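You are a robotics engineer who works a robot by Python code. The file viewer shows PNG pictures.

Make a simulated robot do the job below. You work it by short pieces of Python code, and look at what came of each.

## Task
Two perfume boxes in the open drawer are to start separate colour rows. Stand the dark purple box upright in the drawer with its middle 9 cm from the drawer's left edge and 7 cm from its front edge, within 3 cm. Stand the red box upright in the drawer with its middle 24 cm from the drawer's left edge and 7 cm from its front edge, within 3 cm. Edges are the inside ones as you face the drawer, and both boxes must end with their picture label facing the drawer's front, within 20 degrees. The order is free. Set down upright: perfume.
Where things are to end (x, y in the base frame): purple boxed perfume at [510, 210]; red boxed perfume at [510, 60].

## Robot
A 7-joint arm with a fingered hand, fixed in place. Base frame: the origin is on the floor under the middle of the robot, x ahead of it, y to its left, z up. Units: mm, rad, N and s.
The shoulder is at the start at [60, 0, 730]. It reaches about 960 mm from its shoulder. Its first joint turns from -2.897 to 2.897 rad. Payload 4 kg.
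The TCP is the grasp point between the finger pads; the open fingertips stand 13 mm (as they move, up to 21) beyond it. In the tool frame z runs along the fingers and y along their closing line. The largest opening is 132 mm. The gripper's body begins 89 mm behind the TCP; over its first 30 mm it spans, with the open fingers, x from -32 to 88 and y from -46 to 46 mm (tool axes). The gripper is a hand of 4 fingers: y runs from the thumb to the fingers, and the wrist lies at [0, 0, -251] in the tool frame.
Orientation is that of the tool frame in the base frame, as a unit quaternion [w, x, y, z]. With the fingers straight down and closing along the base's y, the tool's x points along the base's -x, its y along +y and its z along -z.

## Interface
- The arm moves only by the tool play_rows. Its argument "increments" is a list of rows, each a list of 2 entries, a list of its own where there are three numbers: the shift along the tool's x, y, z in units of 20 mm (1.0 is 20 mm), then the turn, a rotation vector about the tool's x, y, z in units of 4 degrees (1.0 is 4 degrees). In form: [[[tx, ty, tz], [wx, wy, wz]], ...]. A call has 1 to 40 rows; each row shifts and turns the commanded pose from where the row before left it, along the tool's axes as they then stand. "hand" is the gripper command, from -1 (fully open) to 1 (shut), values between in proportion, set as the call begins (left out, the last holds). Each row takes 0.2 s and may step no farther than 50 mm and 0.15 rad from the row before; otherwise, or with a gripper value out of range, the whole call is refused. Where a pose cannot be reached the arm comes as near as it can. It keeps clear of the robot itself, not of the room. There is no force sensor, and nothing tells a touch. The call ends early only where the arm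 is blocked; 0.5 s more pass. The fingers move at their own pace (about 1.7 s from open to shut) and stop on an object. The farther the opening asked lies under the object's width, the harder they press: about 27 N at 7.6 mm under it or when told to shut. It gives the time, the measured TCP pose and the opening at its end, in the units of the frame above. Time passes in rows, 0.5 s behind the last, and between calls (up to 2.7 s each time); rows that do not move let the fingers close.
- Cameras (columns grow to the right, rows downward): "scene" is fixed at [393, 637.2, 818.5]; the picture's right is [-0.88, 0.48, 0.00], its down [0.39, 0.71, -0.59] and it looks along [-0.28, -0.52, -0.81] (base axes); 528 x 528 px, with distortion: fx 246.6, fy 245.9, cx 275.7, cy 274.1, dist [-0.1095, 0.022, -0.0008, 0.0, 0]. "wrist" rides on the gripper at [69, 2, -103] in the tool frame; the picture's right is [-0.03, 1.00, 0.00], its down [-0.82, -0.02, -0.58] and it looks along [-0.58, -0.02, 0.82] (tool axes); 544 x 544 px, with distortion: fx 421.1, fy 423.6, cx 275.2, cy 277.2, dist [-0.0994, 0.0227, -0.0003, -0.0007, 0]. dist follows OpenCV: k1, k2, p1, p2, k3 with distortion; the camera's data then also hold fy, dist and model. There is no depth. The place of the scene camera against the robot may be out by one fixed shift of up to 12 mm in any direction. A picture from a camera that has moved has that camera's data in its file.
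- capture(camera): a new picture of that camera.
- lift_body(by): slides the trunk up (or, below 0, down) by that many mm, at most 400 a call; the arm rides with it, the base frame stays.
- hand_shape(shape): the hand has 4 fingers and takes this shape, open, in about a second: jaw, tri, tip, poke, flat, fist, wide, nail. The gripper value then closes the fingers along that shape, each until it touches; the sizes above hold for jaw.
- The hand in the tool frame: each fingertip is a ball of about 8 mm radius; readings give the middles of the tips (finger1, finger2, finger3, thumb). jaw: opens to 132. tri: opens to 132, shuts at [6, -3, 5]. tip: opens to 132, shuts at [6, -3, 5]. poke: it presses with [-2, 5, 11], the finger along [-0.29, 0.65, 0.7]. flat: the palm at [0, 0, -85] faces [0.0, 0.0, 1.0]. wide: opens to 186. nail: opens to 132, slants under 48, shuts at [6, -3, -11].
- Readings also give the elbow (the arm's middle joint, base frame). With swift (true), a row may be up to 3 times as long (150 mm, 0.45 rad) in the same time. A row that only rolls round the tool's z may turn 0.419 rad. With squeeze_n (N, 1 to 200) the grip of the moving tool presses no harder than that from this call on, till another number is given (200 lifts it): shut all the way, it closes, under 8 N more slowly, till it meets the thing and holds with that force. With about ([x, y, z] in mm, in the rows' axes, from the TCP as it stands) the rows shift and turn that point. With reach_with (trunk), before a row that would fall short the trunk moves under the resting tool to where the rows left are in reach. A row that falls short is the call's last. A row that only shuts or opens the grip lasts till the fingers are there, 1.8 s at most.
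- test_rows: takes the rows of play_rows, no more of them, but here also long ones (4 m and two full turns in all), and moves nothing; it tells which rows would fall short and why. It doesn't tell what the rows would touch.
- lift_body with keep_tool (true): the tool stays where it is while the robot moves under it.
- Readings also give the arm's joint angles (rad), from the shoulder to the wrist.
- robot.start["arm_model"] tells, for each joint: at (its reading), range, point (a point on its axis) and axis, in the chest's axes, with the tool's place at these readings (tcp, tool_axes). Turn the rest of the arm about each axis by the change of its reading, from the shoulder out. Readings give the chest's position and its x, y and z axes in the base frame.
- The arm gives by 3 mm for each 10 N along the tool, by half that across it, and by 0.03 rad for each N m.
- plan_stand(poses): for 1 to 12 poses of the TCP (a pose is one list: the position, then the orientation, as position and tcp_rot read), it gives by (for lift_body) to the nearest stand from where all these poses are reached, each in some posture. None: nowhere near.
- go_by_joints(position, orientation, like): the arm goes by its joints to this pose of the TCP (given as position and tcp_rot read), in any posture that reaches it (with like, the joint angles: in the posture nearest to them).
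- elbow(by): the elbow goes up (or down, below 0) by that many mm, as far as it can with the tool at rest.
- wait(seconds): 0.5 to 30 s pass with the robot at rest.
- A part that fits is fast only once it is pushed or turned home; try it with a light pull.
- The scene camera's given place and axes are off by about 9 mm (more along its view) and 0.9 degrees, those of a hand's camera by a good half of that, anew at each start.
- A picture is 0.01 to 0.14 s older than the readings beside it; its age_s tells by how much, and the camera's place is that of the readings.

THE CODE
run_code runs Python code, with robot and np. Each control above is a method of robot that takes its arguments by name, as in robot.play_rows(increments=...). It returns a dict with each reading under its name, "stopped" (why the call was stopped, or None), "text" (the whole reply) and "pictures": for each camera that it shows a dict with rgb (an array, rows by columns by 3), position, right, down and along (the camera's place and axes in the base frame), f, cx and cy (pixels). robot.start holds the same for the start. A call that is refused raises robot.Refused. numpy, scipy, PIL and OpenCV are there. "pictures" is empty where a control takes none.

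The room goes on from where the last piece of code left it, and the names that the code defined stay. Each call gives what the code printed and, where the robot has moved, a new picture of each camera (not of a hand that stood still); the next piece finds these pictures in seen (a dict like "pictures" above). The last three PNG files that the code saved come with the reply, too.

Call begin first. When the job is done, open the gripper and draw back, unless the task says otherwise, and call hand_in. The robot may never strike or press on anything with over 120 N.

Request:
begin()

```text
The code runs in /workdir/runs/start0.
t: 0.0
position: [449.9, -164.5, 400.5]
tcp_rot: [0.001, 0.0, 1.0, 0.0]
grip_width: 131.8
shape: jaw
fingertips: [[17.9, 73.1, 5.1], [-18.0, 74.3, 3.8], [-18.2, -74.2, 4.5], [18.2, -73.8, 4.8]]
joint angles: [0.469, 0.813, 0.089, 2.042, -0.227, 0.293, -1.761]
elbow: [323.4, -130.8, 958.8]
trunk travel left (down, up): [-175.0, 415.0]
chest position: [-0.9, -0.1, 730.6]
chest axes: [[1.0, -0.0004, -0.0002], [0.0004, 1.0, 0.0], [0.0002, 0.0, 1.0]]
at 0 s; pictures: scene, wrist
```

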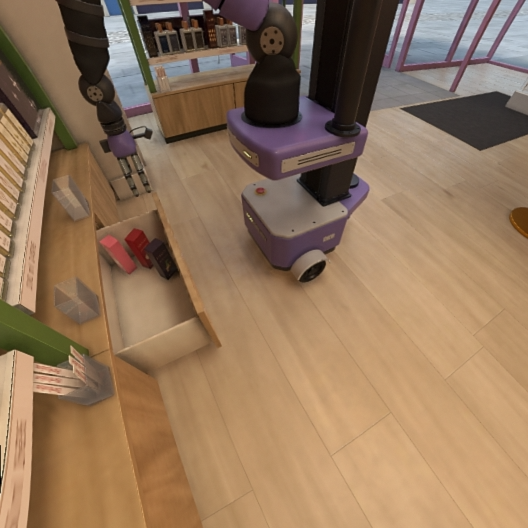

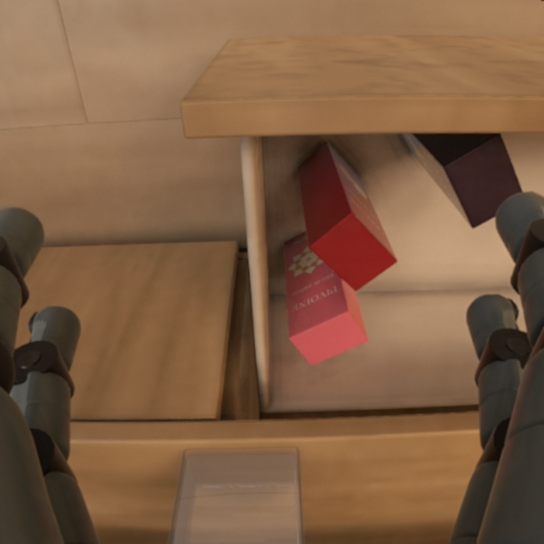

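```python
import numpy as np, cv2, json
from PIL import Image
s=robot.start
for k,v in s.items():
    if k=='pictures':
        for c,p in v.items():
            print(c,{a:(b if a!='rgb' else b.shape) for a,b in p.items()})
    else: print(k,v)
P=s['pictures']
Image.fromarray(P['scene']['rgb'][130:400,30:300]).resize((1080,1080),Image.LANCZOS).save('a.png')
Image.fromarray(P['wrist']['rgb']).resize((1088,1088),Image.LANCZOS).save('b.png')
```

```text
stopped None
text t: 0.0
position: [449.9, -164.5, 400.5]
tcp_rot: [0.001, 0.0, 1.0, 0.0]
grip_width: 131.8
shape: jaw
fingertips: [[17.9, 73.1, 5.1], [-18.0, 74.3, 3.8], [-18.2, -74.2, 4.5], [18.2, -73.8, 4.8]]
joint angles: [0.469, 0.813, 0.089, 2.042, -0.227, 0.293, -1.761]
elbow: [323.4, -130.8, 958.8]
trunk travel left (down, up): [-175.0, 415.0]
chest position: [-0.9, -0.1, 730.6]
chest axes: [[1.0, -0.0004, -0.0002], [0.0004, 1.0, 0.0], [0.0002, 0.0, 1.0]]
t 0.0
position [449.9, -164.5, 400.5]
tcp_rot [0.001, 0.0, 1.0, 0.0]
grip_width 131.8
shape jaw
fingertips [[17.9, 73.1, 5.1], [-18.0, 74.3, 3.8], [-18.2, -74.2, 4.5], [18.2, -73.8, 4.8]]
joint angles [0.469, 0.813, 0.089, 2.042, -0.227, 0.293, -1.761]
elbow [323.4, -130.8, 958.8]
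trunk travel left (down, up) [-175.0, 415.0]
chest position [-0.9, -0.1, 730.6]
chest axes [[1.0, -0.0004, -0.0002], [0.0004, 1.0, 0.0], [0.0002, 0.0, 1.0]]
scene {'position': array([393. , 637.2, 818.5]), 'right': array([-0.8771,  0.4802,  0.    ]), 'down': array([ 0.3872,  0.7072, -0.5915]), 'along': array([-0.2841, -0.5188, -0.8063]), 'f': 246.6, 'cx': 275.7, 'cy': 274.1, 'fy': 245.9, 'dist': array([-0.1095,  0.022 , -0.0008,  0.    ,  0.    ]), 'model': 'radial', 'age_s': 0.057, 'rgb': (528, 528, 3)}
wrist {'position': array([ 381.2, -162.9,  502.4]), 'right': array([0.0282, 0.9996, 0.0023]), 'down': array([ 0.8164, -0.0244,  0.5769]), 'along': array([ 0.5767, -0.0144, -0.8167]), 'f': 421.1, 'cx': 275.2, 'cy': 277.2, 'fy': 423.6, 'dist': array([-0.0994,  0.0227, -0.0003, -0.0007,  0.    ]), 'model': 'radial', 'age_s': 0.043, 'rgb': (544, 544, 3)}
arm_model {'at': [0.46967, 0.8142, 0.08971, 2.04256, -0.22654, 0.29391, -1.76139], 'range': [[-2.86234, 2.86234], [-1.46608, 2.05949], [-2.56563, 2.56563], [0.03491, 2.56563], [-2.86234, 2.86234], [-2.00713, 2.00713], [-3.00197, 3.00197]], 'point': [[59.9, 0.0, -165.4], [59.9, 0.0, 0.2], [131.7, -36.5, 76.4], [323.8, -130.3, 226.8], [386.7, -151.0, 136.3], [450.7, -163.3, -78.8], [450.7, -163.3, -148.8]], 'axis': [[0.0002, 0.0, -1.0], [0.4527, 0.8917, 0.0001], [0.6482, -0.3291, 0.6866], [0.396, 0.9159, 0.0652], [0.2847, -0.055, -0.957], [0.1898, 0.9818, 0.0001], [0.0002, 0.0, -1.0]], 'slides': [False, False, False, False, False, False, False], 'tcp': [450.7, -163.3, -330.1], 'tool_axes': [[-1.0, 0.0004, -0.0002], [0.0004, 1.0, 0.0], [0.0002, 0.0, -1.0]]}
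at 0 s; pictures: a.png, b.png
```

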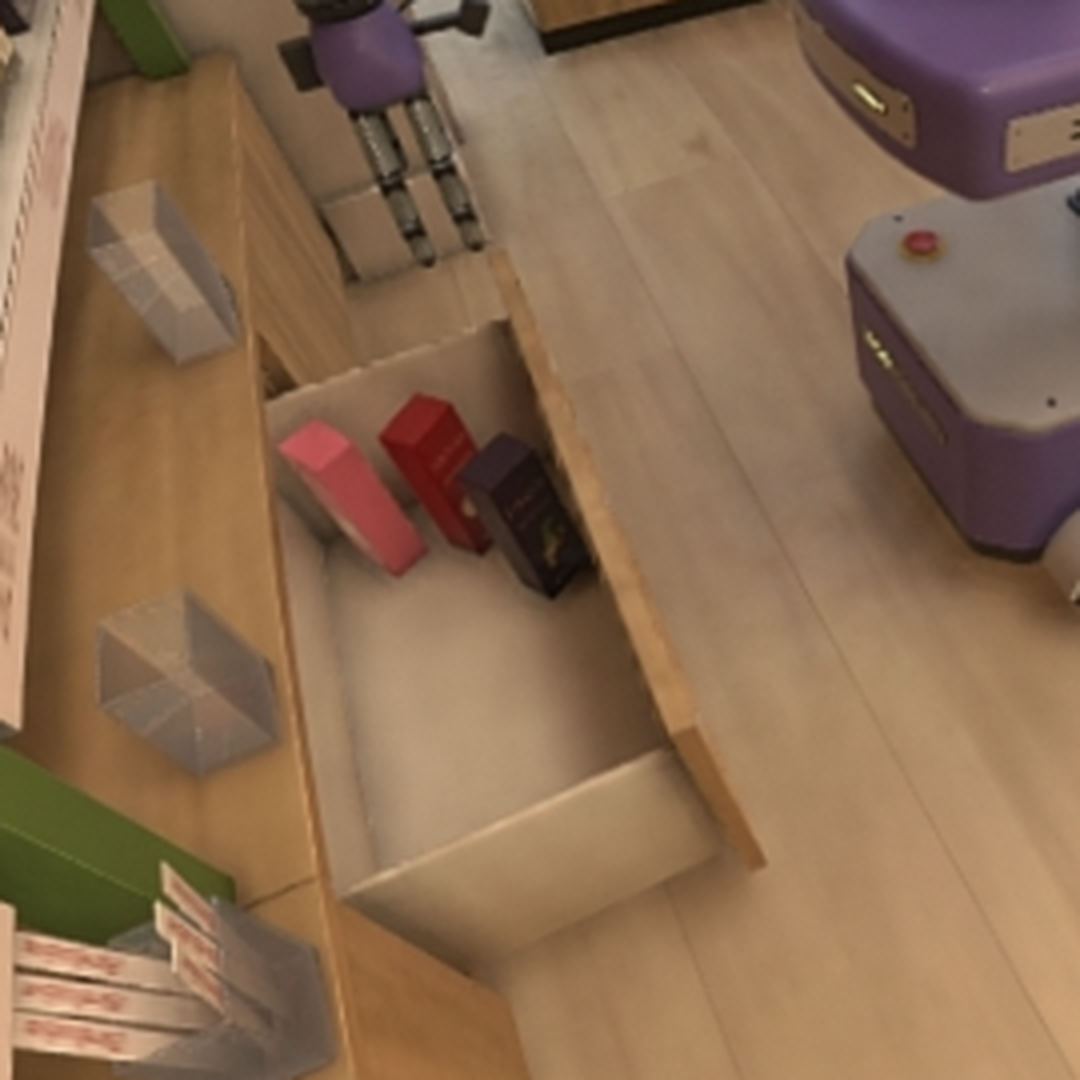

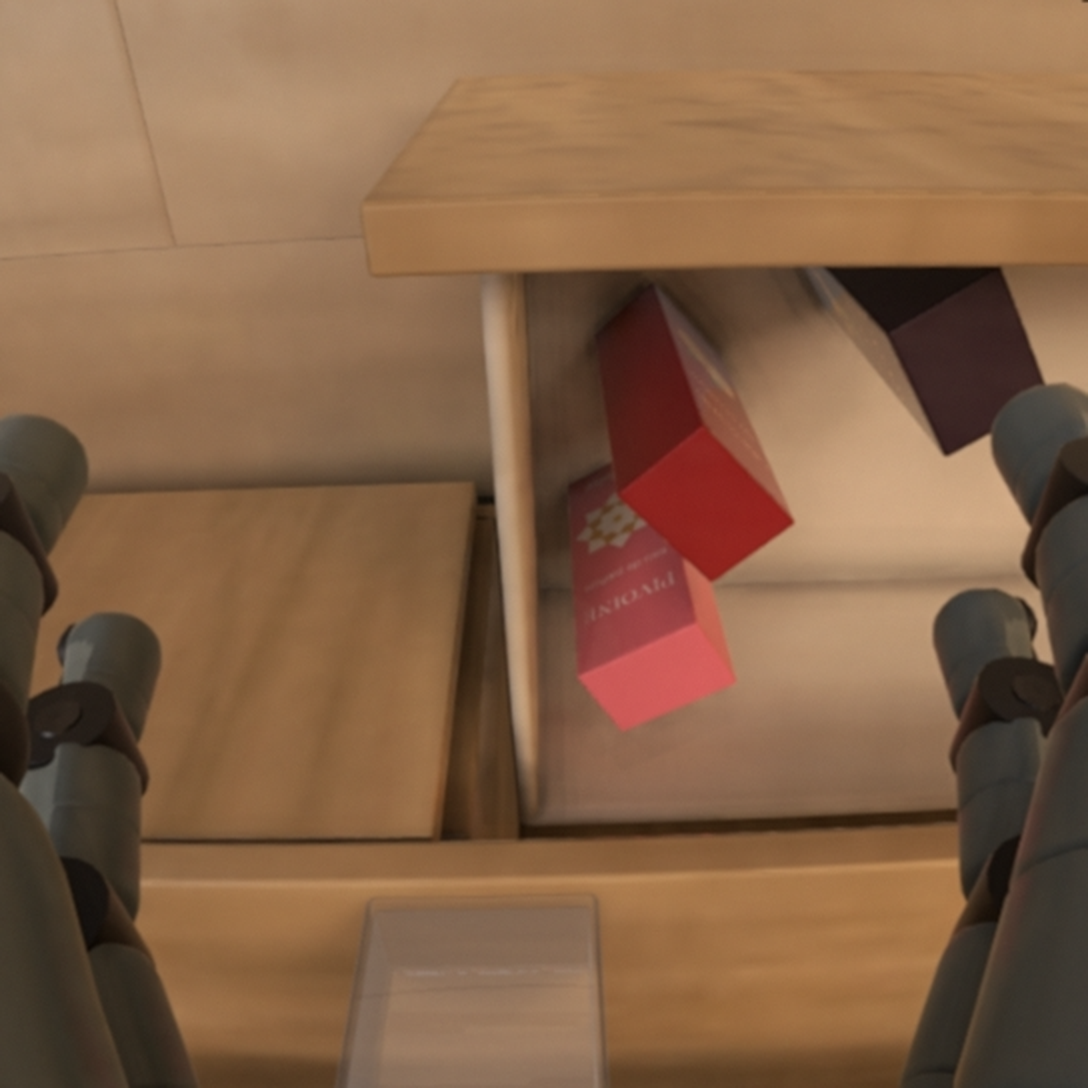

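```python
from scipy.spatial.transform import Rotation as Rot
def K(p): return np.array([[p['f'],0,p['cx']],[0,p.get('fy',p['f']),p['cy']],[0,0,1.]])
def Rc(p):
    R=np.array([p['right'],p['down'],p['along']],float)
    u,_,vt=np.linalg.svd(R); return u@vt
def ray(p,uv):
    n=cv2.undistortPointsIter(np.array([[uv]],float),K(p),np.array(p['dist'],float),None,None,(3,50,1e-9))[0,0]
    d=Rc(p).T@np.array([n[0],n[1],1.]); return np.array(p['position'],float),d/np.linalg.norm(d)
def proj(p,X):
    X=np.atleast_2d(np.array(X,float)); c=(X-p['position'])@Rc(p).T
    return cv2.projectPoints(c,np.zeros(3),np.zeros(3),K(p),np.array(p['dist'],float))[0][:,0]
def onz(p,uv,z):
    o,d=ray(p,uv); return o+d*(z-o[2])/d[2]
def tri(*obs):
    A=np.zeros((3,3));b=np.zeros(3);rs=[ray(p,uv) for p,uv in obs]
    for o,d in rs:
        M=np.eye(3)-np.outer(d,d);A+=M;b+=M@o
    X=np.linalg.solve(A,b)
    return X.round(1),[round(float(np.linalg.norm(np.cross(X-o,d))),1) for o,d in rs]
S0,W0=P['scene'],P['wrist']
sc=lambda x,y:(30+(x+.5)/4-.5,130+(y+.5)/4-.5)
wr=lambda x,y:((x+.5)/2-.5,(y+.5)/2-.5)
for n,a,b in [('red t1',(418,393),(619,493)),('red t2',(450,403),(705,427)),('red t3',(412,447),(794,521)),('red t4',(380,437),(712,582)),
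 ('pink 1',(312,421),(579,677)),('pink 2',(349,443),(697,622)),('pink3',(314,472),(736,681)),('pink4',(279,448),(624,731)),
 ('purp1',(500,433),(888,333)),('purp2',(529,446),(1001,268)),('purp4',(458,476),(946,456)),
 ('front corner in',(488,257),(370,276)),('front corner out',(503,251),(362,205)),('side back',(268,402),(530,820))]:
    print(n,tri((S0,sc(*a)),(W0,wr(*b))))
```

```text
red t1 (array([ 531. , -142.4,  249.8]), [2.6, 2.6])
red t2 (array([ 507.1, -114.1,  249.3]), [2.2, 2.2])
red t3 (array([546.2, -78.5, 247.7]), [2.2, 2.2])
red t4 (array([ 570.7, -106.2,  248.3]), [3.5, 3.5])
pink 1 (array([ 621.5, -157.3,  248. ]), [0.8, 0.8])
pink 2 (array([ 593.8, -110.7,  248. ]), [0.7, 0.7])
pink3 (array([626. , -91.8, 247.6]), [1.1, 1.1])
pink4 (array([ 652.2, -137.8,  248.7]), [1.7, 1.7])
purp1 (array([475.8, -57. , 246.8]), [2.6, 2.6])
purp2 (array([455.6, -25.9, 248.9]), [1.4, 1.4])
purp4 (array([519. , -27.2, 246.2]), [4.3, 4.3])
front corner in (array([ 432.7, -203.6,  315.6]), [3.5, 3.5])
front corner out (array([ 418.1, -203.4,  316.2]), [2.7, 2.7])
side back (array([ 652.5, -174.3,  281.1]), [12.7, 12.7])
at 0 s; pictures: none, as the robot has not moved
```

```python
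last=dict(robot.start)
def q2R(q): return Rot.from_quat([q[1],q[2],q[3],q[0]]).as_matrix()
def R2q(R):
    x,y,z,w=Rot.from_matrix(R).as_quat(); return [w,x,y,z]
R0=np.array([[-1,0,0],[0,1,0],[0,0,-1.]])
def Rz(d): return Rot.from_euler('z',d,degrees=True).as_matrix()
def Ry(d): return Rot.from_euler('y',d,degrees=True).as_matrix()
def Rx(d): return Rot.from_euler('x',d,degrees=True).as_matrix()
def cur(): return np.array(last['position'],float),q2R(last['tcp_rot'])
def mkrows(p0,Ra,p1,Rb,step=20,astep=5,ease=True):
    p0=np.array(p0,float);p1=np.array(p1,float)
    rv=Rot.from_matrix(Ra.T@Rb).as_rotvec()
    n=max(1,int(np.ceil(max(np.linalg.norm(p1-p0)/step,np.degrees(np.linalg.norm(rv))/astep))))
    if ease and n>=3:
        w=np.array([.5]+[1]*(n-1)+[.5])
    else: w=np.ones(n)
    w=w/w.sum(); rows=[];R=Ra.copy()
    for f in w:
        t=R.T@(p1-p0)*f
        rows.append([(t/20).tolist(),(np.degrees(rv*f)/4).tolist()])
        R=R@Rot.from_rotvec(rv*f).as_matrix()
    return rows
def show(r):
    print({k:r.get(k) for k in ['t','position','tcp_rot','grip_width','joint angles','elbow','chest position','stopped']})
def play(rows,**kw):
    global last
    for i in range(0,len(rows),40):
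        r=robot.play_rows(increments=rows[i:i+40],**kw); last=r
        if r['stopped']: print('STOPPED',r['text']); break
    return r
def move(p,R=None,step=20,astep=5,quiet=False,**kw):
    p0,Ra=cur()
    if R is None:R=Ra
    r=play(mkrows(p0,Ra,p,R,step,astep),**kw)
    if not quiet: show(r)
    return r
def test(p,R,frm=None):
    p0,Ra=frm or cur()
    r=robot.test_rows(increments=mkrows(p0,Ra,p,R,45,8,False)[:40]); print(r['text'])
def cap(c='wrist'):
    r=robot.capture(camera=c); return r['pictures'][c]
def save(p,name,box=None,scale=2,gamma=1):
    im=p['rgb']
    if box: im=im[box[1]:box[3],box[0]:box[2]]
    if gamma!=1: im=(255*(im/255.)**gamma).astype(np.uint8)
    Image.fromarray(im).resize((int(im.shape[1]*scale),int(im.shape[0]*scale)),Image.LANCZOS).save(name)
r=move([450,-60,430],R0); print(r['text']); print(r['pictures'].keys())
W1=cap(); save(W1,'a.png',gamma=.8)
r=move([450,150,430],R0)
W2=cap(); save(W2,'b.png',gamma=.8)
```

```text
{'t': 1.8, 'position': [451.3, -61.0, 428.2], 'tcp_rot': [0.001, 0.0, 1.0, -0.001], 'grip_width': 131.8, 'joint angles': [0.211, 0.709, 0.073, 2.154, -0.175, 0.283, -1.559], 'elbow': [322.7, -55.3, 986.5], 'chest position': [-0.8, -0.1, 730.6], 'stopped': None}
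t: 1.8
position: [451.3, -61.0, 428.2]
tcp_rot: [0.001, 0.0, 1.0, -0.001]
grip_width: 131.8
shape: jaw
fingertips: [[17.9, 73.1, 5.1], [-18.0, 74.3, 3.8], [-18.2, -74.2, 4.5], [18.2, -73.8, 4.8]]
joint angles: [0.211, 0.709, 0.073, 2.154, -0.175, 0.283, -1.559]
elbow: [322.7, -55.3, 986.5]
joints allow a turn about the tool's z of: [5.76, -2.443]
trunk travel left (down, up): [-175.0, 415.0]
chest position: [-0.8, -0.1, 730.6]
chest axes: [[1.0, -0.0004, -0.0002], [0.0004, 1.0, 0.0], [0.0002, 0.0, 1.0]]
dict_keys([])
{'t': 5.5, 'position': [446.1, 151.9, 433.0], 'tcp_rot': [0.0, 0.002, 1.0, 0.0], 'grip_width': 131.8, 'joint angles': [-0.361, 0.717, 0.019, 2.089, -0.038, 0.337, -1.154], 'elbow': [313.1, 97.1, 985.5], 'chest position': [-0.6, -0.1, 729.6], 'stopped': None}
at 6 s; pictures: scene, wrist, a.png, b.png
```

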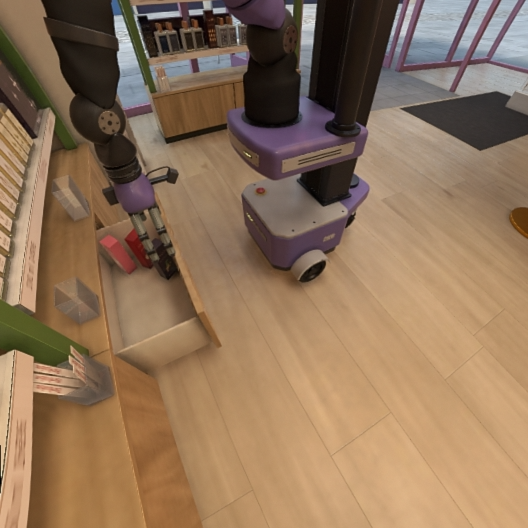

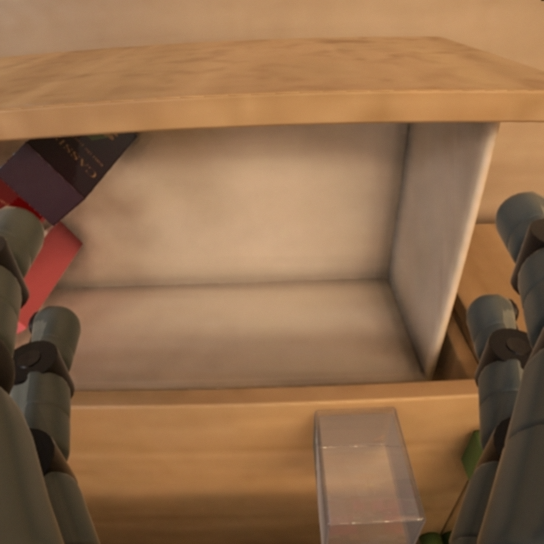

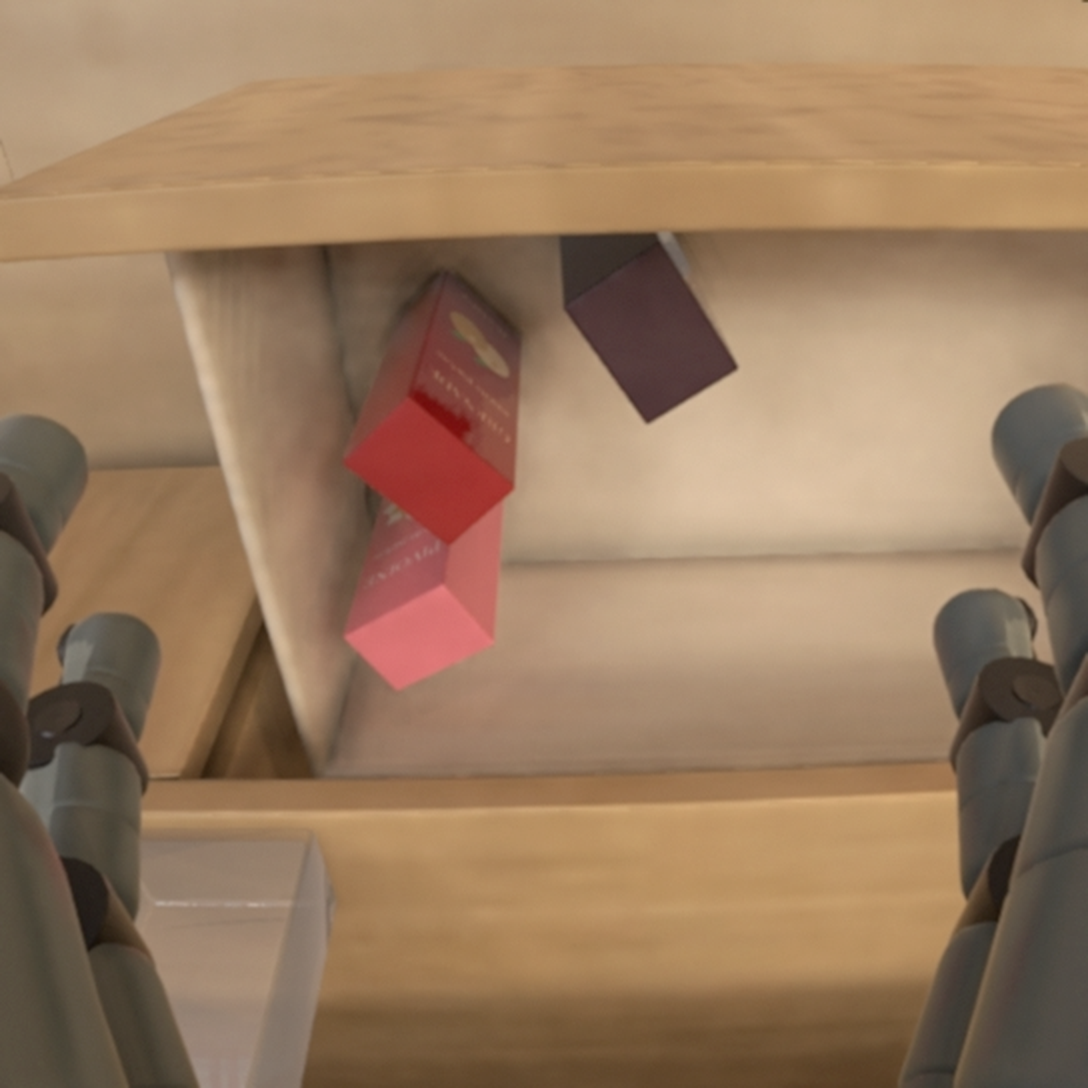

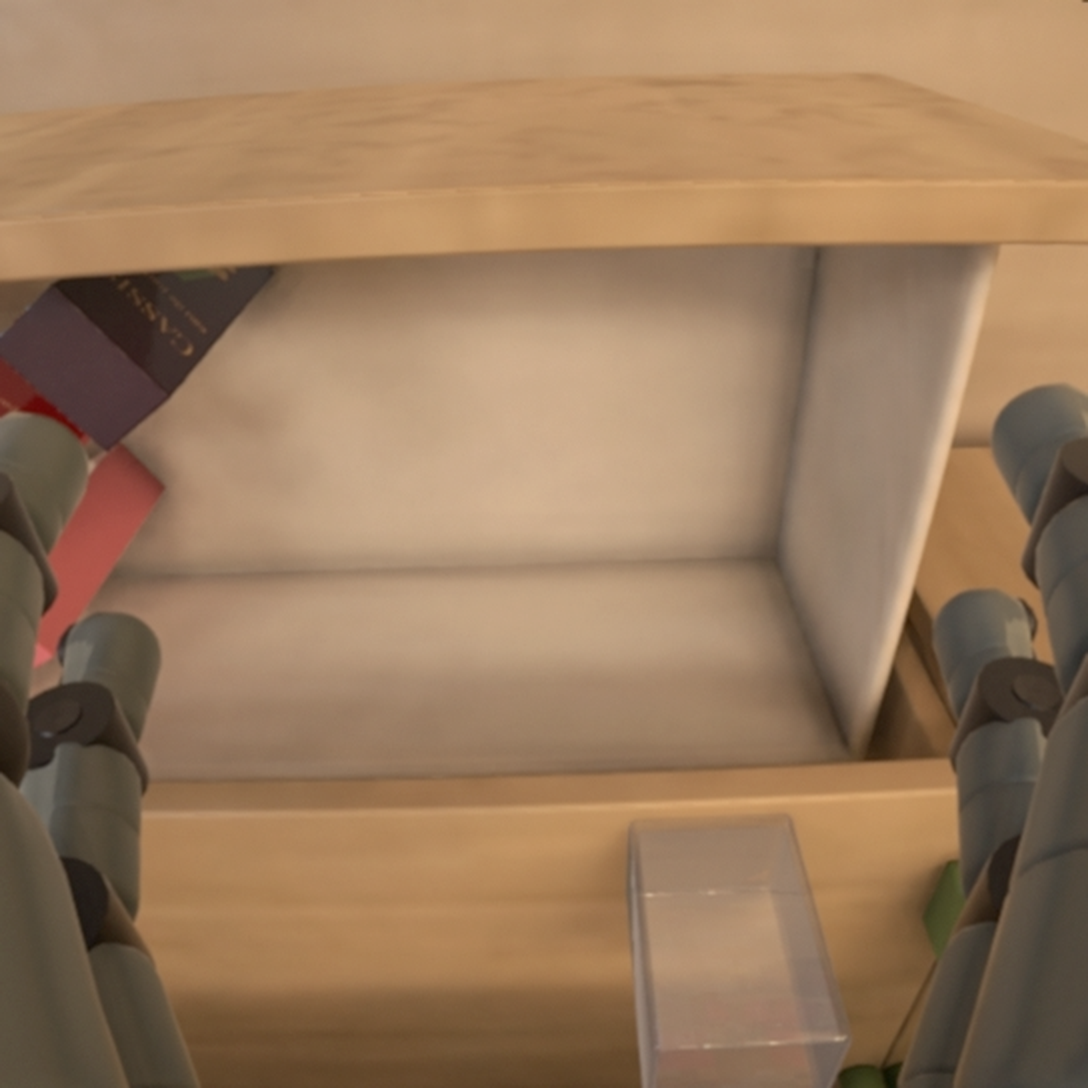

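```python
print(W1['position'],W2['position'])
for n,a,b in [('red t1',(619,493),(344,461)),('red t2',(705,427),(409,397)),('red t3',(794,521),(514,487)),('red t4',(712,582),(448,545)),
 ('red b2',(655,284),(445,271)),
 ('pink 1',(579,677),(344,637)),('pink 2',(697,622),(444,583)),('pink3',(736,681),(494,642)),('pink4',(624,731),(398,690)),
 ('purp1',(888,333),(564,307)),('purp2',(1001,268),(660,241)),('purp4',(946,456),(647,423)),
 ('side/back top',(530,820),(322,772)),]:
    print(n,tri((W0,wr(*a)),(W1,wr(*b))))
for n,a,b in [('purp2',(660,241),(56,284)),('purp3',(738,368),(170,396)),('purp4',(647,423),(107,451))]:
    print(n,tri((W1,wr(*a)),(W2,wr(*b))))
print('left floor corner',tri((W2,wr(778,558)),(S0,sc(378,885))))
print('right floor corner',tri((W1,wr(365,565)),(S0,sc(327,548))))
print('left side back top',tri((W2,wr(858,755)),(S0,sc(340,893))))
print('red b3',tri((W1,wr(521,335)),(S0,sc(480,556))))
print('pink b3',tri((W2,wr(164,488)),(S0,sc(398,578))))
for uv in [(165,253),(560,236),(1080,231)]: print('front',onz(W1,wr(*uv),316))
for uv in [(10,280),(560,250),(1080,243)]: print('front',onz(W2,wr(*uv),316))
```

```text
[383.8 -57.5 529.9] [377.3 155.1 536.2]
red t1 (array([ 538.8, -142.4,  243.6]), [1.0, 1.0])
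red t2 (array([ 512.5, -113.6,  245.1]), [0.8, 0.8])
red t3 (array([552.9, -77. , 243. ]), [0.9, 0.9])
red t4 (array([ 579.3, -105.6,  244. ]), [0.8, 0.8])
red b2 (array([ 508.8, -115.5,  101. ]), [1.1, 1.1])
pink 1 (array([ 628.2, -157.6,  243.4]), [1.0, 1.0])
pink 2 (array([ 600.4, -109.6,  242.2]), [0.6, 0.6])
pink3 (array([634. , -90.3, 242. ]), [0.8, 0.8])
pink4 (array([ 662.1, -137.7,  242.8]), [0.9, 0.9])
purp1 (array([480.5, -56. , 244.3]), [1.0, 1.0])
purp2 (array([458.8, -23.7, 245. ]), [0.6, 0.6])
purp4 (array([526.2, -25.6, 243.6]), [0.7, 0.7])
side/back top (array([ 709.5, -181.5,  252.8]), [0.1, 0.1])
purp2 (array([459.7, -23.8, 245.4]), [0.4, 0.4])
purp3 (array([505. ,   6.3, 245.3]), [0.2, 0.2])
purp4 (array([526.4, -25.9, 246. ]), [0.6, 0.6])
left floor corner (array([644.5, 264.4, 183.5]), [9.9, 9.9])
right floor corner (array([ 695.4, -185.6,   85.7]), [6.7, 6.7])
left side back top (array([656.7, 292.9, 274.2]), [18.3, 18.3])
red b3 (array([546.4, -78.6,  97.9]), [0.1, 0.1])
pink b3 (array([622.5, -83.3, 107.9]), [2.1, 2.1])
front [ 438.93653078 -157.85862343  316.        ]
front [438.84626123 -57.09400581 316.        ]
front [438.09792189  75.78884227 316.        ]
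front [438.11943521   6.87383342 316.        ]
front [437.6009927  155.84381656 316.        ]
front [436.92955732 293.92824264 316.        ]
at 6 s; pictures: none, as the robot has not moved
```

```python
hw=lambda w:1-2*w/132
Y=lambda d:Rz(d)@R0
test([510,60,420],Y(-90))
r=move([510,60,420],Y(-90),hand=hw(60),astep=6); robot.wait(seconds=.5)
W3=cap(); save(W3,'a.png',gamma=.75)
S3=cap('scene'); save(S3,'c.png',(60,130,240,340),5,.8)
r=move([493,-25,400],Y(-146.7),astep=6); print(r['text'])
W4=cap(); save(W4,'b.png',gamma=.75)
```

```text
every row is in reach
fingertips at the last pose, as now bent (base frame): [[588.0, 79.0, 413.0], [588.0, 43.0, 412.0], [440.0, 42.0, 413.0], [440.0, 78.0, 413.0]]
{'t': 9.8, 'position': [513.7, 60.8, 417.3], 'tcp_rot': [-0.003, 0.705, 0.709, -0.002], 'grip_width': 59.2, 'joint angles': [-0.358, 0.834, -0.288, 1.923, 0.503, 0.459, -0.305], 'elbow': [341.8, 92.3, 951.4], 'chest position': [-0.4, 0.7, 729.6], 'stopped': None}
{'t': 12.9, 'position': [492.9, -25.9, 400.5], 'tcp_rot': [-0.002, 0.958, 0.286, 0.001], 'grip_width': 59.2, 'joint angles': [-0.288, 0.878, -0.433, 2.009, 0.86, 0.443, 0.183], 'elbow': [358.9, 71.8, 939.6], 'chest position': [-0.4, 0.7, 729.8], 'stopped': None}
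t: 12.9
position: [492.9, -25.9, 400.5]
tcp_rot: [-0.002, 0.958, 0.286, 0.001]
grip_width: 59.2
shape: jaw
fingertips: [[18.1, 38.4, 5.3], [-18.2, 37.8, 5.0], [-17.5, -37.9, 5.4], [17.9, -37.0, 5.4]]
joint angles: [-0.288, 0.878, -0.433, 2.009, 0.86, 0.443, 0.183]
elbow: [358.9, 71.8, 939.6]
joints allow a turn about the tool's z of: [3.142, -4.887]
trunk travel left (down, up): [-175.0, 415.0]
chest position: [-0.4, 0.7, 729.8]
chest axes: [[1.0, 0.0002, -0.0003], [-0.0002, 1.0, -0.0001], [0.0003, 0.0001, 1.0]]
at 13 s; pictures: scene, wrist, a.png, c.png, b.png
```

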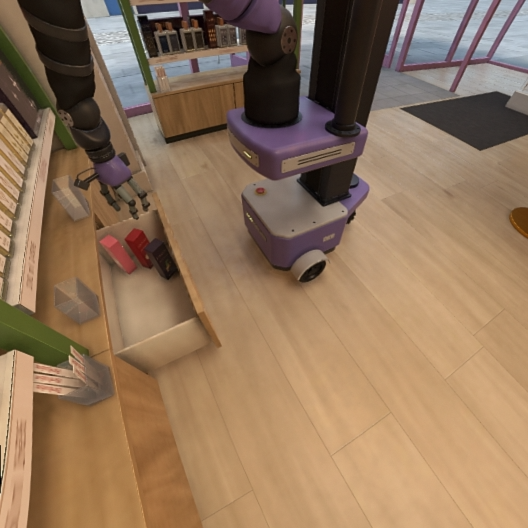

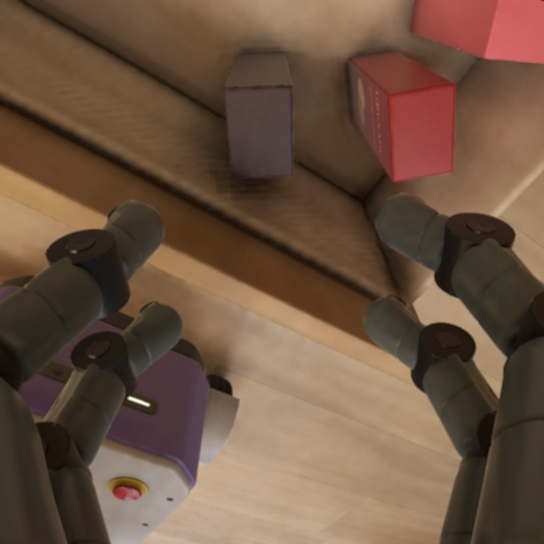

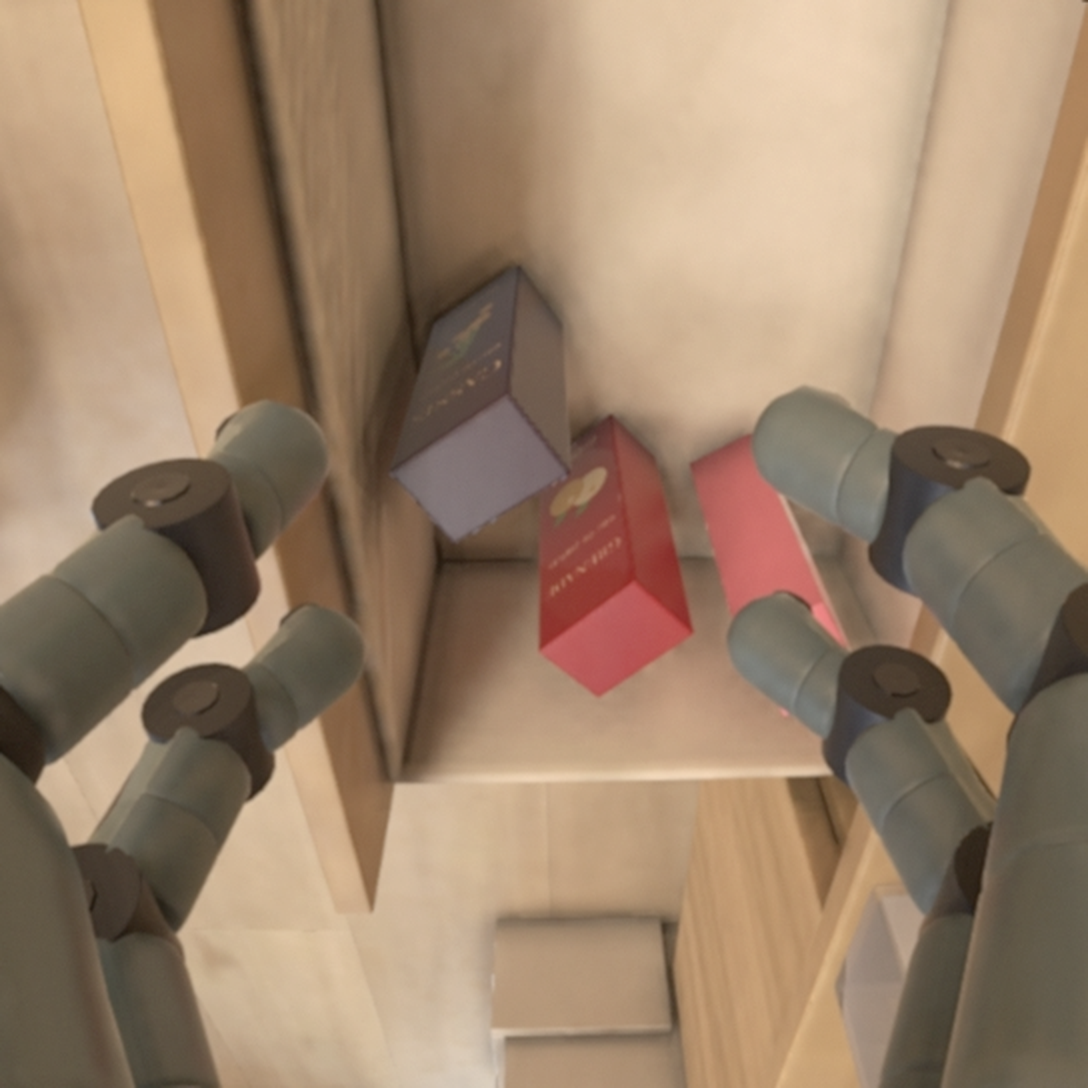

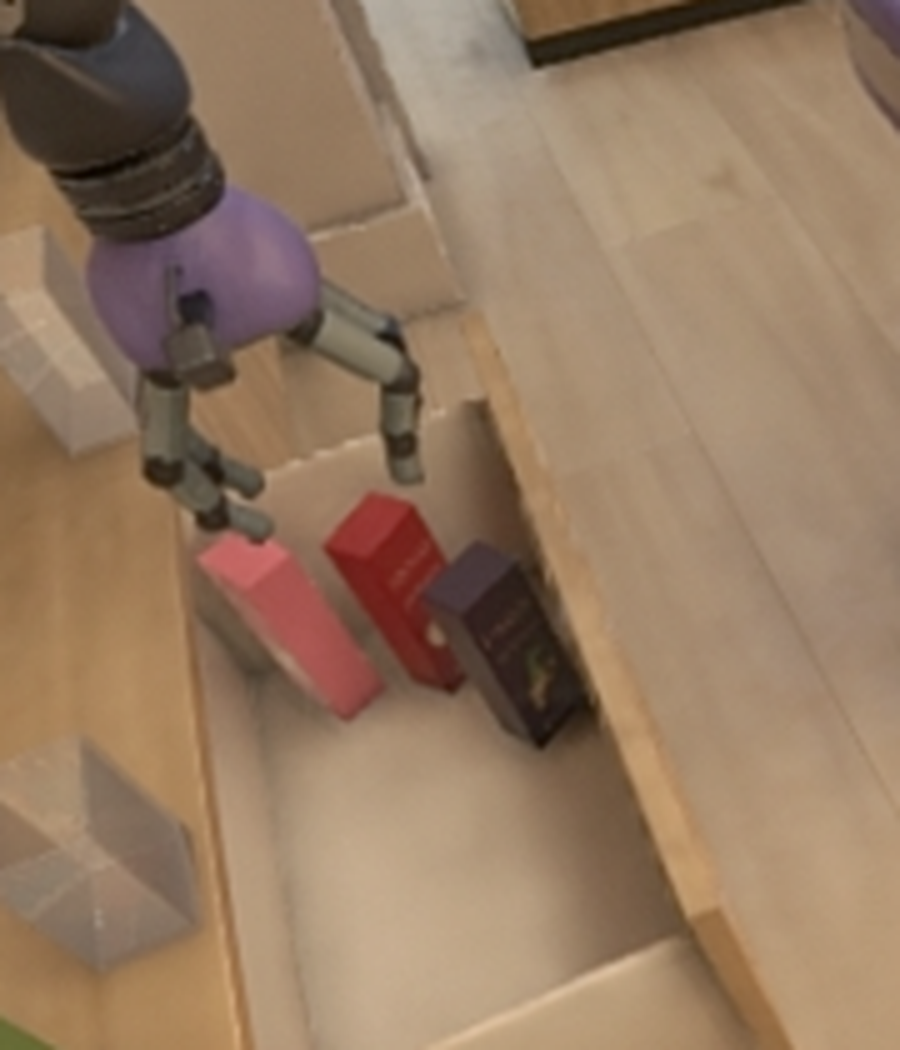

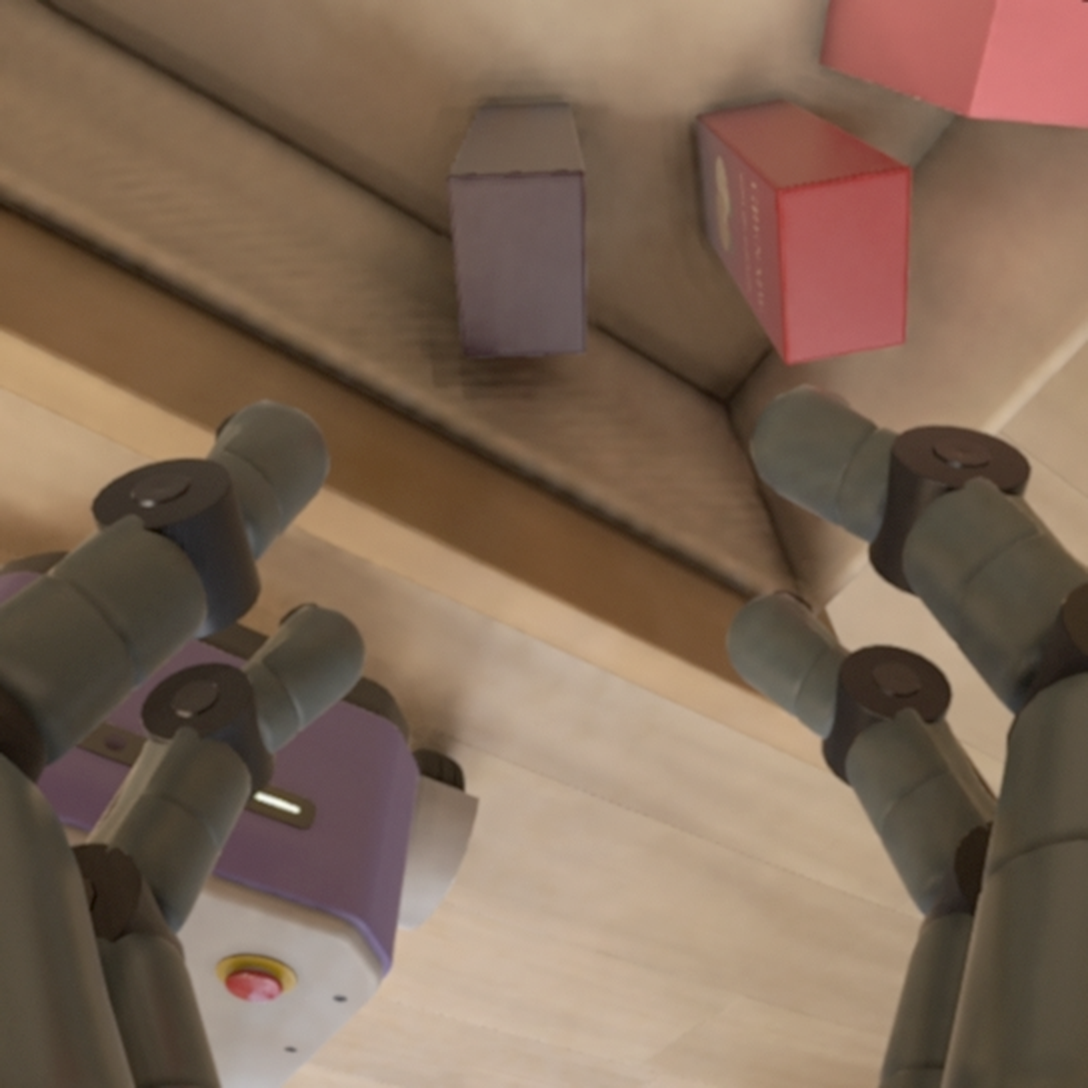

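```python
def totool(p,pos,R):
    q=dict(p); q['position']=R.T@(p['position']-pos)
    for k in ['right','down','along']: q[k]=R.T@p[k]
    return q
pos,R=cur(); WT=totool(W4,pos,R); print(WT['position'],WT['along'])
def onax(p,uv,ax,v):
    o,d=ray(p,uv); return (o+d*(v-o[ax])/d[ax]).round(1)
print('tips proj',(proj(WT,last['fingertips'])+.5)*2)
for n,uv,x in [('DIP near L',(160,490),28),('DIP near R',(962,455),28),('DIP far L',(197,697),-8),('DIP far R',(897,680),-8),('PIP far L',(80,885),-8),('PIP far R',(1000,865),-8)]:
    print(n,onax(WT,wr(*uv),0,x))
for n,a,b in [('purp p3',(509,394),(451,175)),('purp p4',(571,472),(584,172)),('purp p2',(390,472),(464,356)),('purp p1',(455,541),(586,351)),
   ('purp b3',(517,266),(479,108)),('purp b4',(563,325),(571,105)),
   ('red t3',(636,582),(778,190)),('red t4',(693,632),(910,167)),('red t2',(540,651),(786,364)),('red t1',(599,696),(906,342)),('red b3',(612,415),(697,117)),
   ('floor corner',(440,560),(727,401)),('inner top corner',(398,778),(812,605))]:
    print(n,tri((W3,wr(*a)),(W4,wr(*b))))
print('panel in corner',tri((W3,wr(335,911)),(W0,wr(362,205))),tri((W3,wr(374,911)),(W0,wr(370,276))))
for uv in [(163,0),(242,400),(374,911)]: print('panel inner top',onz(W3,wr(*uv),316))
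for uv in [(0,330),(400,520),(820,735)]: print('panel inner top',onz(W4,wr(*uv),316))
for uv in [(378,0),(410,320)]: print('floor front',onz(W3,wr(*uv),100))
for uv in [(50,0),(440,230),(727,401)]: print('floor front',onz(W4,wr(*uv),100))
for uv in [(778,558),(818,250)]: print('floor left',onz(W2,wr(*uv),100))
```

```text
[  70.46663929    0.8124039  -102.38795216] [-0.57838504 -0.01241541  0.81557802]
tips proj [[823.86861813 410.0462791 ]
 [786.23186038 611.95483143]
 [330.65509472 617.24172763]
 [293.55416393 423.90099541]]
DIP near L [ 28.  -40.1 -29.5]
DIP near R [ 28.   43.1 -26.2]
DIP far L [ -8.  -48.5 -22.7]
DIP far R [ -8.   45.2 -22.2]
PIP far L [ -8.  -52.3 -51.5]
PIP far R [ -8.   47.3 -50.9]
purp p3 (array([497.7,  10.6, 256.2]), [0.8, 0.8])
purp p4 (array([518.1, -20.2, 256. ]), [0.3, 0.3])
purp p2 (array([453.7, -17.7, 258. ]), [0.7, 0.7])
purp p1 (array([474.2, -49.3, 255.8]), [0.6, 0.6])
purp b3 (array([495.6,  12.8, 113. ]), [1.6, 1.6])
purp b4 (array([516.9, -20.1, 105. ]), [1.0, 1.0])
red t3 (array([543.3, -68.2, 257.8]), [0.4, 0.4])
red t4 (array([568.6, -96.9, 254.3]), [0.6, 0.6])
red t2 (array([ 504.8, -103.9,  257.2]), [0.2, 0.2])
red t1 (array([ 530.2, -132.9,  254.2]), [0.5, 0.5])
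red b3 (array([542.3, -67.3, 111.9]), [0.9, 0.9])
floor corner (array([ 442.4, -162. ,  108.2]), [2.1, 2.1])
inner top corner (array([ 440.3, -168.3,  268.3]), [2.0, 2.0])
panel in corner (array([ 417.1, -201.6,  318.2]), [3.6, 3.6]) (array([ 433.2, -202.6,  317.1]), [2.8, 2.8])
panel inner top [431.50427356 129.95300747 316.        ]
panel inner top [429.51316007  37.28679896 316.        ]
panel inner top [ 430.75731818 -201.62606233  316.        ]
panel inner top [426.31845212  88.09101748 316.        ]
panel inner top [428.55044708 -17.87758753 316.        ]
panel inner top [ 425.5710088  -169.79193851  316.        ]
floor front [437.83670761 125.67808911 100.        ]
floor front [437.12323296 -18.00981048 100.        ]
floor front [441.04043112 190.64694773 100.        ]
floor front [440.12858062   3.20072545 100.        ]
floor front [ 442.22921606 -164.62895431  100.        ]
floor left [693.21844598 291.77695554 100.        ]
floor left [499.20413082 289.59406421 100.        ]
at 13 s; pictures: none, as the robot has not moved
```

```python
from scipy.optimize import least_squares
def corr(p,d,e=np.zeros(6)):
    R=Rc(p); q=dict(p)
    q['position']=np.array(p['position'])+R.T@d[:3]+e[:3]
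    R2=Rot.from_rotvec(d[3:]).as_matrix()@R@Rot.from_rotvec(e[3:]).as_matrix()
    q['right'],q['down'],q['along']=R2; return q
def corner(b,dims,name):
    # b: x,y,normal angle(deg); t/b + index: 2,3 on label side
    n=np.array([np.cos(np.radians(b[2])),np.sin(np.radians(b[2]))]); l=np.array([n[1],-n[0]])
    sl,sn={'1':(-1,-1),'2':(-1,1),'3':(1,1),'4':(1,-1)}[name[1]]
    xy=b[:2]+l*sl*dims[0]/2+n*sn*dims[1]/2
    return np.array([*xy,dims[3]+(dims[2] if name[0]=='t' else 0)])
views={'W0':W0,'W1':W1,'W2':W2,'W3':W3,'W4':W4}
obs=[]
def add(v,b,**k):
    for n,uv in k.items(): obs.append((v,b,n,sc(*uv) if v=='S0' else wr(*uv)))
add('W0',0,t1=(888,333),t2=(1001,268),t4=(946,456))
add('W1',0,t1=(564,307),t2=(660,241),t3=(738,368),t4=(647,423))
add('W2',0,t2=(56,284),t3=(170,396),t4=(107,451))
add('W3',0,t3=(509,394),t4=(571,472),t2=(390,472),t1=(455,541),b3=(517,266),b4=(563,325))
add('W4',0,t3=(451,175),t4=(584,172),t2=(464,356),t1=(586,351),b3=(479,108),b4=(571,105))
add('S0',0,t1=(500,433),t2=(529,446),t4=(458,476),b3=(553,598))
add('W0',1,t1=(619,493),t2=(705,427),t3=(794,521),t4=(712,582),b2=(655,284))
add('W1',1,t1=(344,461),t2=(409,397),t3=(514,487),t4=(448,545),b2=(445,271),b3=(521,335))
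add('W3',1,t3=(636,582),t4=(693,632),t2=(540,651),t1=(599,696),b3=(612,415))
add('W4',1,t3=(778,190),t4=(910,167),t2=(786,364),t1=(906,342),b3=(697,117),b4=(783,101))
add('S0',1,t1=(418,393),t2=(450,403),t3=(412,447),t4=(380,437),b3=(480,556))
add('W0',2,t1=(624,731),t2=(579,677),t3=(697,622),t4=(736,681))
add('W1',2,t1=(398,690),t2=(344,637),t3=(444,583),t4=(494,642))
add('S0',2,t2=(312,421),t3=(349,443),t4=(314,472),t1=(279,448),b4=(398,578))
tipsT=np.array([[18,37.7,5],[-18,37.7,5],[-18,-37.7,5],[18,-37.7,5]]); tipsuv=np.array([wr(805,440),wr(772,638),wr(320,648),wr(275,455)])
vn=list(views)
def res(x):
    d=x[:6];ds=x[6:12];dims=x[12:16];B=x[16:25].reshape(3,3);E=x[25:].reshape(-1,6)
    C={v:corr(views[v],d,E[i]) for i,v in enumerate(vn)};C['S0']=corr(S0,ds)
    r=[(proj(C[v],corner(B[b],dims,n))[0]-uv)/0.7 for v,b,n,uv in obs]
    r+=[((proj(corr(WT,d),tipsT)-tipsuv)/4).ravel(),d[:3]/4,d[3:]/.008,ds[:3]/8,ds[3:]/.012,(E[:,:3]/1.).ravel(),(E[:,3:]/.003).ravel()]
    return np.concatenate(r)
x0=np.r_[np.zeros(12),54,39,144,104,490,-22,123,542,-105,132,630,-124,210,np.zeros(6*len(vn))]
f=least_squares(res,x0,x_scale='jac',loss='soft_l1'); x=f.x
np.set_printoptions(precision=3,suppress=True,linewidth=150)
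print(f.cost,len(f.fun));print('d',x[:6],'ds',x[6:12]);print('dims',x[12:16]);print(x[16:25].reshape(3,3));print(x[25:].reshape(-1,6))
print(proj(corr(WT,x[:6]),tipsT)-tipsuv)
dW,dS,dims,B=x[:6],x[6:12],x[12:16],x[16:25].reshape(3,3)
C={v:corr(views[v],dW,x[25:].reshape(-1,6)[i]) for i,v in enumerate(vn)};C['S0']=corr(S0,dS)
for n,a,b in [('floor corner',(440,560),(727,401)),('inner top corner',(398,778),(812,605))]:
    print(n,tri((C['W3'],wr(*a)),(C['W4'],wr(*b))))
print('panel',tri((C['W3'],wr(335,911)),(C['W0'],wr(362,205))),tri((C['W3'],wr(374,911)),(C['W0'],wr(370,276))))
for uv in [(778,558),(818,250)]: print('floor left',onz(C['W2'],wr(*uv),dims[3]))
WTc=corr(WT,dW)
for n,uv,xx in [('DIP near L',(160,490),26),('DIP near R',(962,455),26),('DIP far L',(197,697),-10),('DIP far R',(897,680),-10),('PIP far L',(80,885),-10),('PIP far R',(1000,865),-10)]:
    print(n,onax(WTc,wr(*uv),0,xx))
```

```text
28.047708398368393 182
d [ 0.764 -4.982 -0.97   0.005 -0.008 -0.007] ds [-0.934  1.238 -3.538  0.007 -0.001 -0.   ]
dims [ 54.418  38.676 151.196  93.668]
[[ 488.924  -20.996  123.411]
 [ 541.5   -105.682  132.548]
 [ 625.434 -119.768  210.457]]
[[ 0.549  0.363  0.103  0.     0.002 -0.002]
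 [-0.728 -0.251  0.252 -0.001  0.001  0.001]
 [-0.186 -0.514  0.332  0.002 -0.     0.001]
 [ 0.447  0.332 -0.527  0.     0.002  0.001]
 [-0.154  0.012 -0.23  -0.001  0.002  0.   ]]
[[-0.655  0.947]
 [ 0.056 -1.706]
 [ 0.91  -0.055]
 [ 0.295  1.516]]
floor corner (array([ 444.3, -172.1,   88.9]), [0.7, 0.7])
inner top corner (array([ 440.6, -177.3,  256.1]), [1.2, 1.2])
panel (array([ 417.2, -200.2,  313. ]), [1.1, 1.1]) (array([ 433.6, -201.2,  312. ]), [0.4, 0.4])
floor left [695.902 297.922  93.668]
floor left [498.391 295.723  93.668]
DIP near L [ 26.  -44.4 -16.4]
DIP near R [ 26.   51.1 -13.8]
DIP far L [-10.  -50.7 -14.1]
DIP far R [-10.   50.5 -14.8]
PIP far L [-10.  -55.2 -45. ]
PIP far R [-10.   52.4 -45.7]
at 13 s; pictures: none, as the robot has not moved
```

```python
S3c=corr(S3,dS)
p3=np.array([513.7,60.8,417.3]);R3=q2R([-0.003,0.705,0.709,-0.002])
ST=totool(S3c,p3,R3)
for n,uv in [('base',(305,325)),('PIP',(400,375)),('DIP',(400,443)),('tip',(405,468)),('base',(163,380)),('PIP',(163,468)),('DIP',(213,517)),('tip',(258,527))]:
    print(n,onax(ST,(60+(uv[0]+.5)/5-.5,130+(uv[1]+.5)/5-.5),0,18))
for uv in [(0,680),(45,760),(1088,590),(1040,680)]: print(onax(WTc,wr(*uv),0,20))
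```

```text
base [ 18.  -31.4 -84.8]
PIP [ 18.  -58.  -45.1]
DIP [ 18.  -42.6  -9.4]
tip [ 18.  -38.7   5.4]
base [ 18.   33.5 -82.3]
PIP [ 18.   56.6 -41.2]
DIP [18.  51.8 -6.7]
tip [18.  37.2  7.8]
[ 20.  -53.5 -41.8]
[ 20.  -43.8 -52.1]
[ 20.   58.9 -32.8]
[ 20.   46.9 -45.8]
at 13 s; pictures: none, as the robot has not moved
```

```python
def unit(a): return np.array([np.cos(np.radians(a)),np.sin(np.radians(a)),0])
RP=Y(B[0,2]-270)@Ry(-20)
tipsP=np.array([B[0,0],B[0,1],224])+2.5*unit(B[0,2]-90)
GP=tipsP-5*RP[:,2]; print(GP,RP)
RPd=Y(-90)@Ry(-20)
print(robot.plan_stand(poses=[list(GP)+R2q(RP),[512,214,229]+R2q(RPd),[512,214,400]+R2q(RPd),[541,-106,229]+R2q(Y(-137.5)),[512,60,229]+R2q(Y(-90))])['text'])
test(GP,RP)
r=move(GP+[0,0,110],RP,step=15,astep=3,hand=hw(53),squeeze_n=18)
r=move(GP+[0,0,60],RP,step=10)
def boxpts(b): return {n:corner(b,dims,n) for n in ['t1','t2','t3','t4','b1','b2','b3','b4']}
def overlay(p,d,boxes,name,scale=2,gamma=.75,box=None,extra=[]):
    c=corr(p,d); im=(255*(p['rgb']/255.)**gamma).astype(np.uint8)
    im=cv2.resize(im,None,fx=scale,fy=scale,interpolation=cv2.INTER_CUBIC)
    for b in boxes:
        for n,X in boxpts(b).items():
            u=(proj(c,X)[0]+.5)*scale-.5
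            if np.all(np.abs(u)<1e4): cv2.circle(im,(int(round(u[0])),int(round(u[1]))),3,(0,255,0) if n[0]=='t' else (0,160,255),1)
    for X in extra:
        u=(proj(c,X)[0]+.5)*scale-.5; cv2.circle(im,(int(u[0]),int(u[1])),4,(255,255,0),1)
    if box: im=im[box[1]*scale:box[3]*scale,box[0]*scale:box[2]*scale]
    Image.fromarray(im).save(name)
W5=cap(); overlay(W5,dW,B[:2],'a.png')
S5=cap('scene'); overlay(S5,dS,[],'b.png',6,.8,(70,150,230,320))
```

```text
[492.439 -18.678 228.698] [[ 0.784  0.551 -0.286]
 [ 0.517 -0.835 -0.188]
 [-0.342  0.    -0.94 ]]
by: -100.0
every row is in reach
fingertips at the last pose, as now bent (base frame): [[527.0, -42.0, 218.0], [499.0, -61.0, 230.0], [457.0, 3.0, 230.0], [485.0, 21.0, 217.0]]
{'t': 14.7, 'position': [492.0, -19.3, 338.5], 'tcp_rot': [0.051, 0.943, 0.283, -0.167], 'grip_width': 52.3, 'joint angles': [-0.506, 1.229, -0.634, 1.662, 0.644, 0.806, 0.586], 'elbow': [386.6, 153.2, 824.4], 'chest position': [-0.3, 0.8, 729.8], 'stopped': None}
{'t': 16.4, 'position': [492.3, -16.1, 288.3], 'tcp_rot': [0.051, 0.943, 0.283, -0.166], 'grip_width': 52.3, 'joint angles': [-0.487, 1.349, -0.602, 1.583, 0.702, 0.768, 0.585], 'elbow': [395.3, 153.5, 783.3], 'chest position': [-0.2, -0.3, 731.8], 'stopped': None}
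at 16 s; pictures: scene, wrist, a.png, b.png
```

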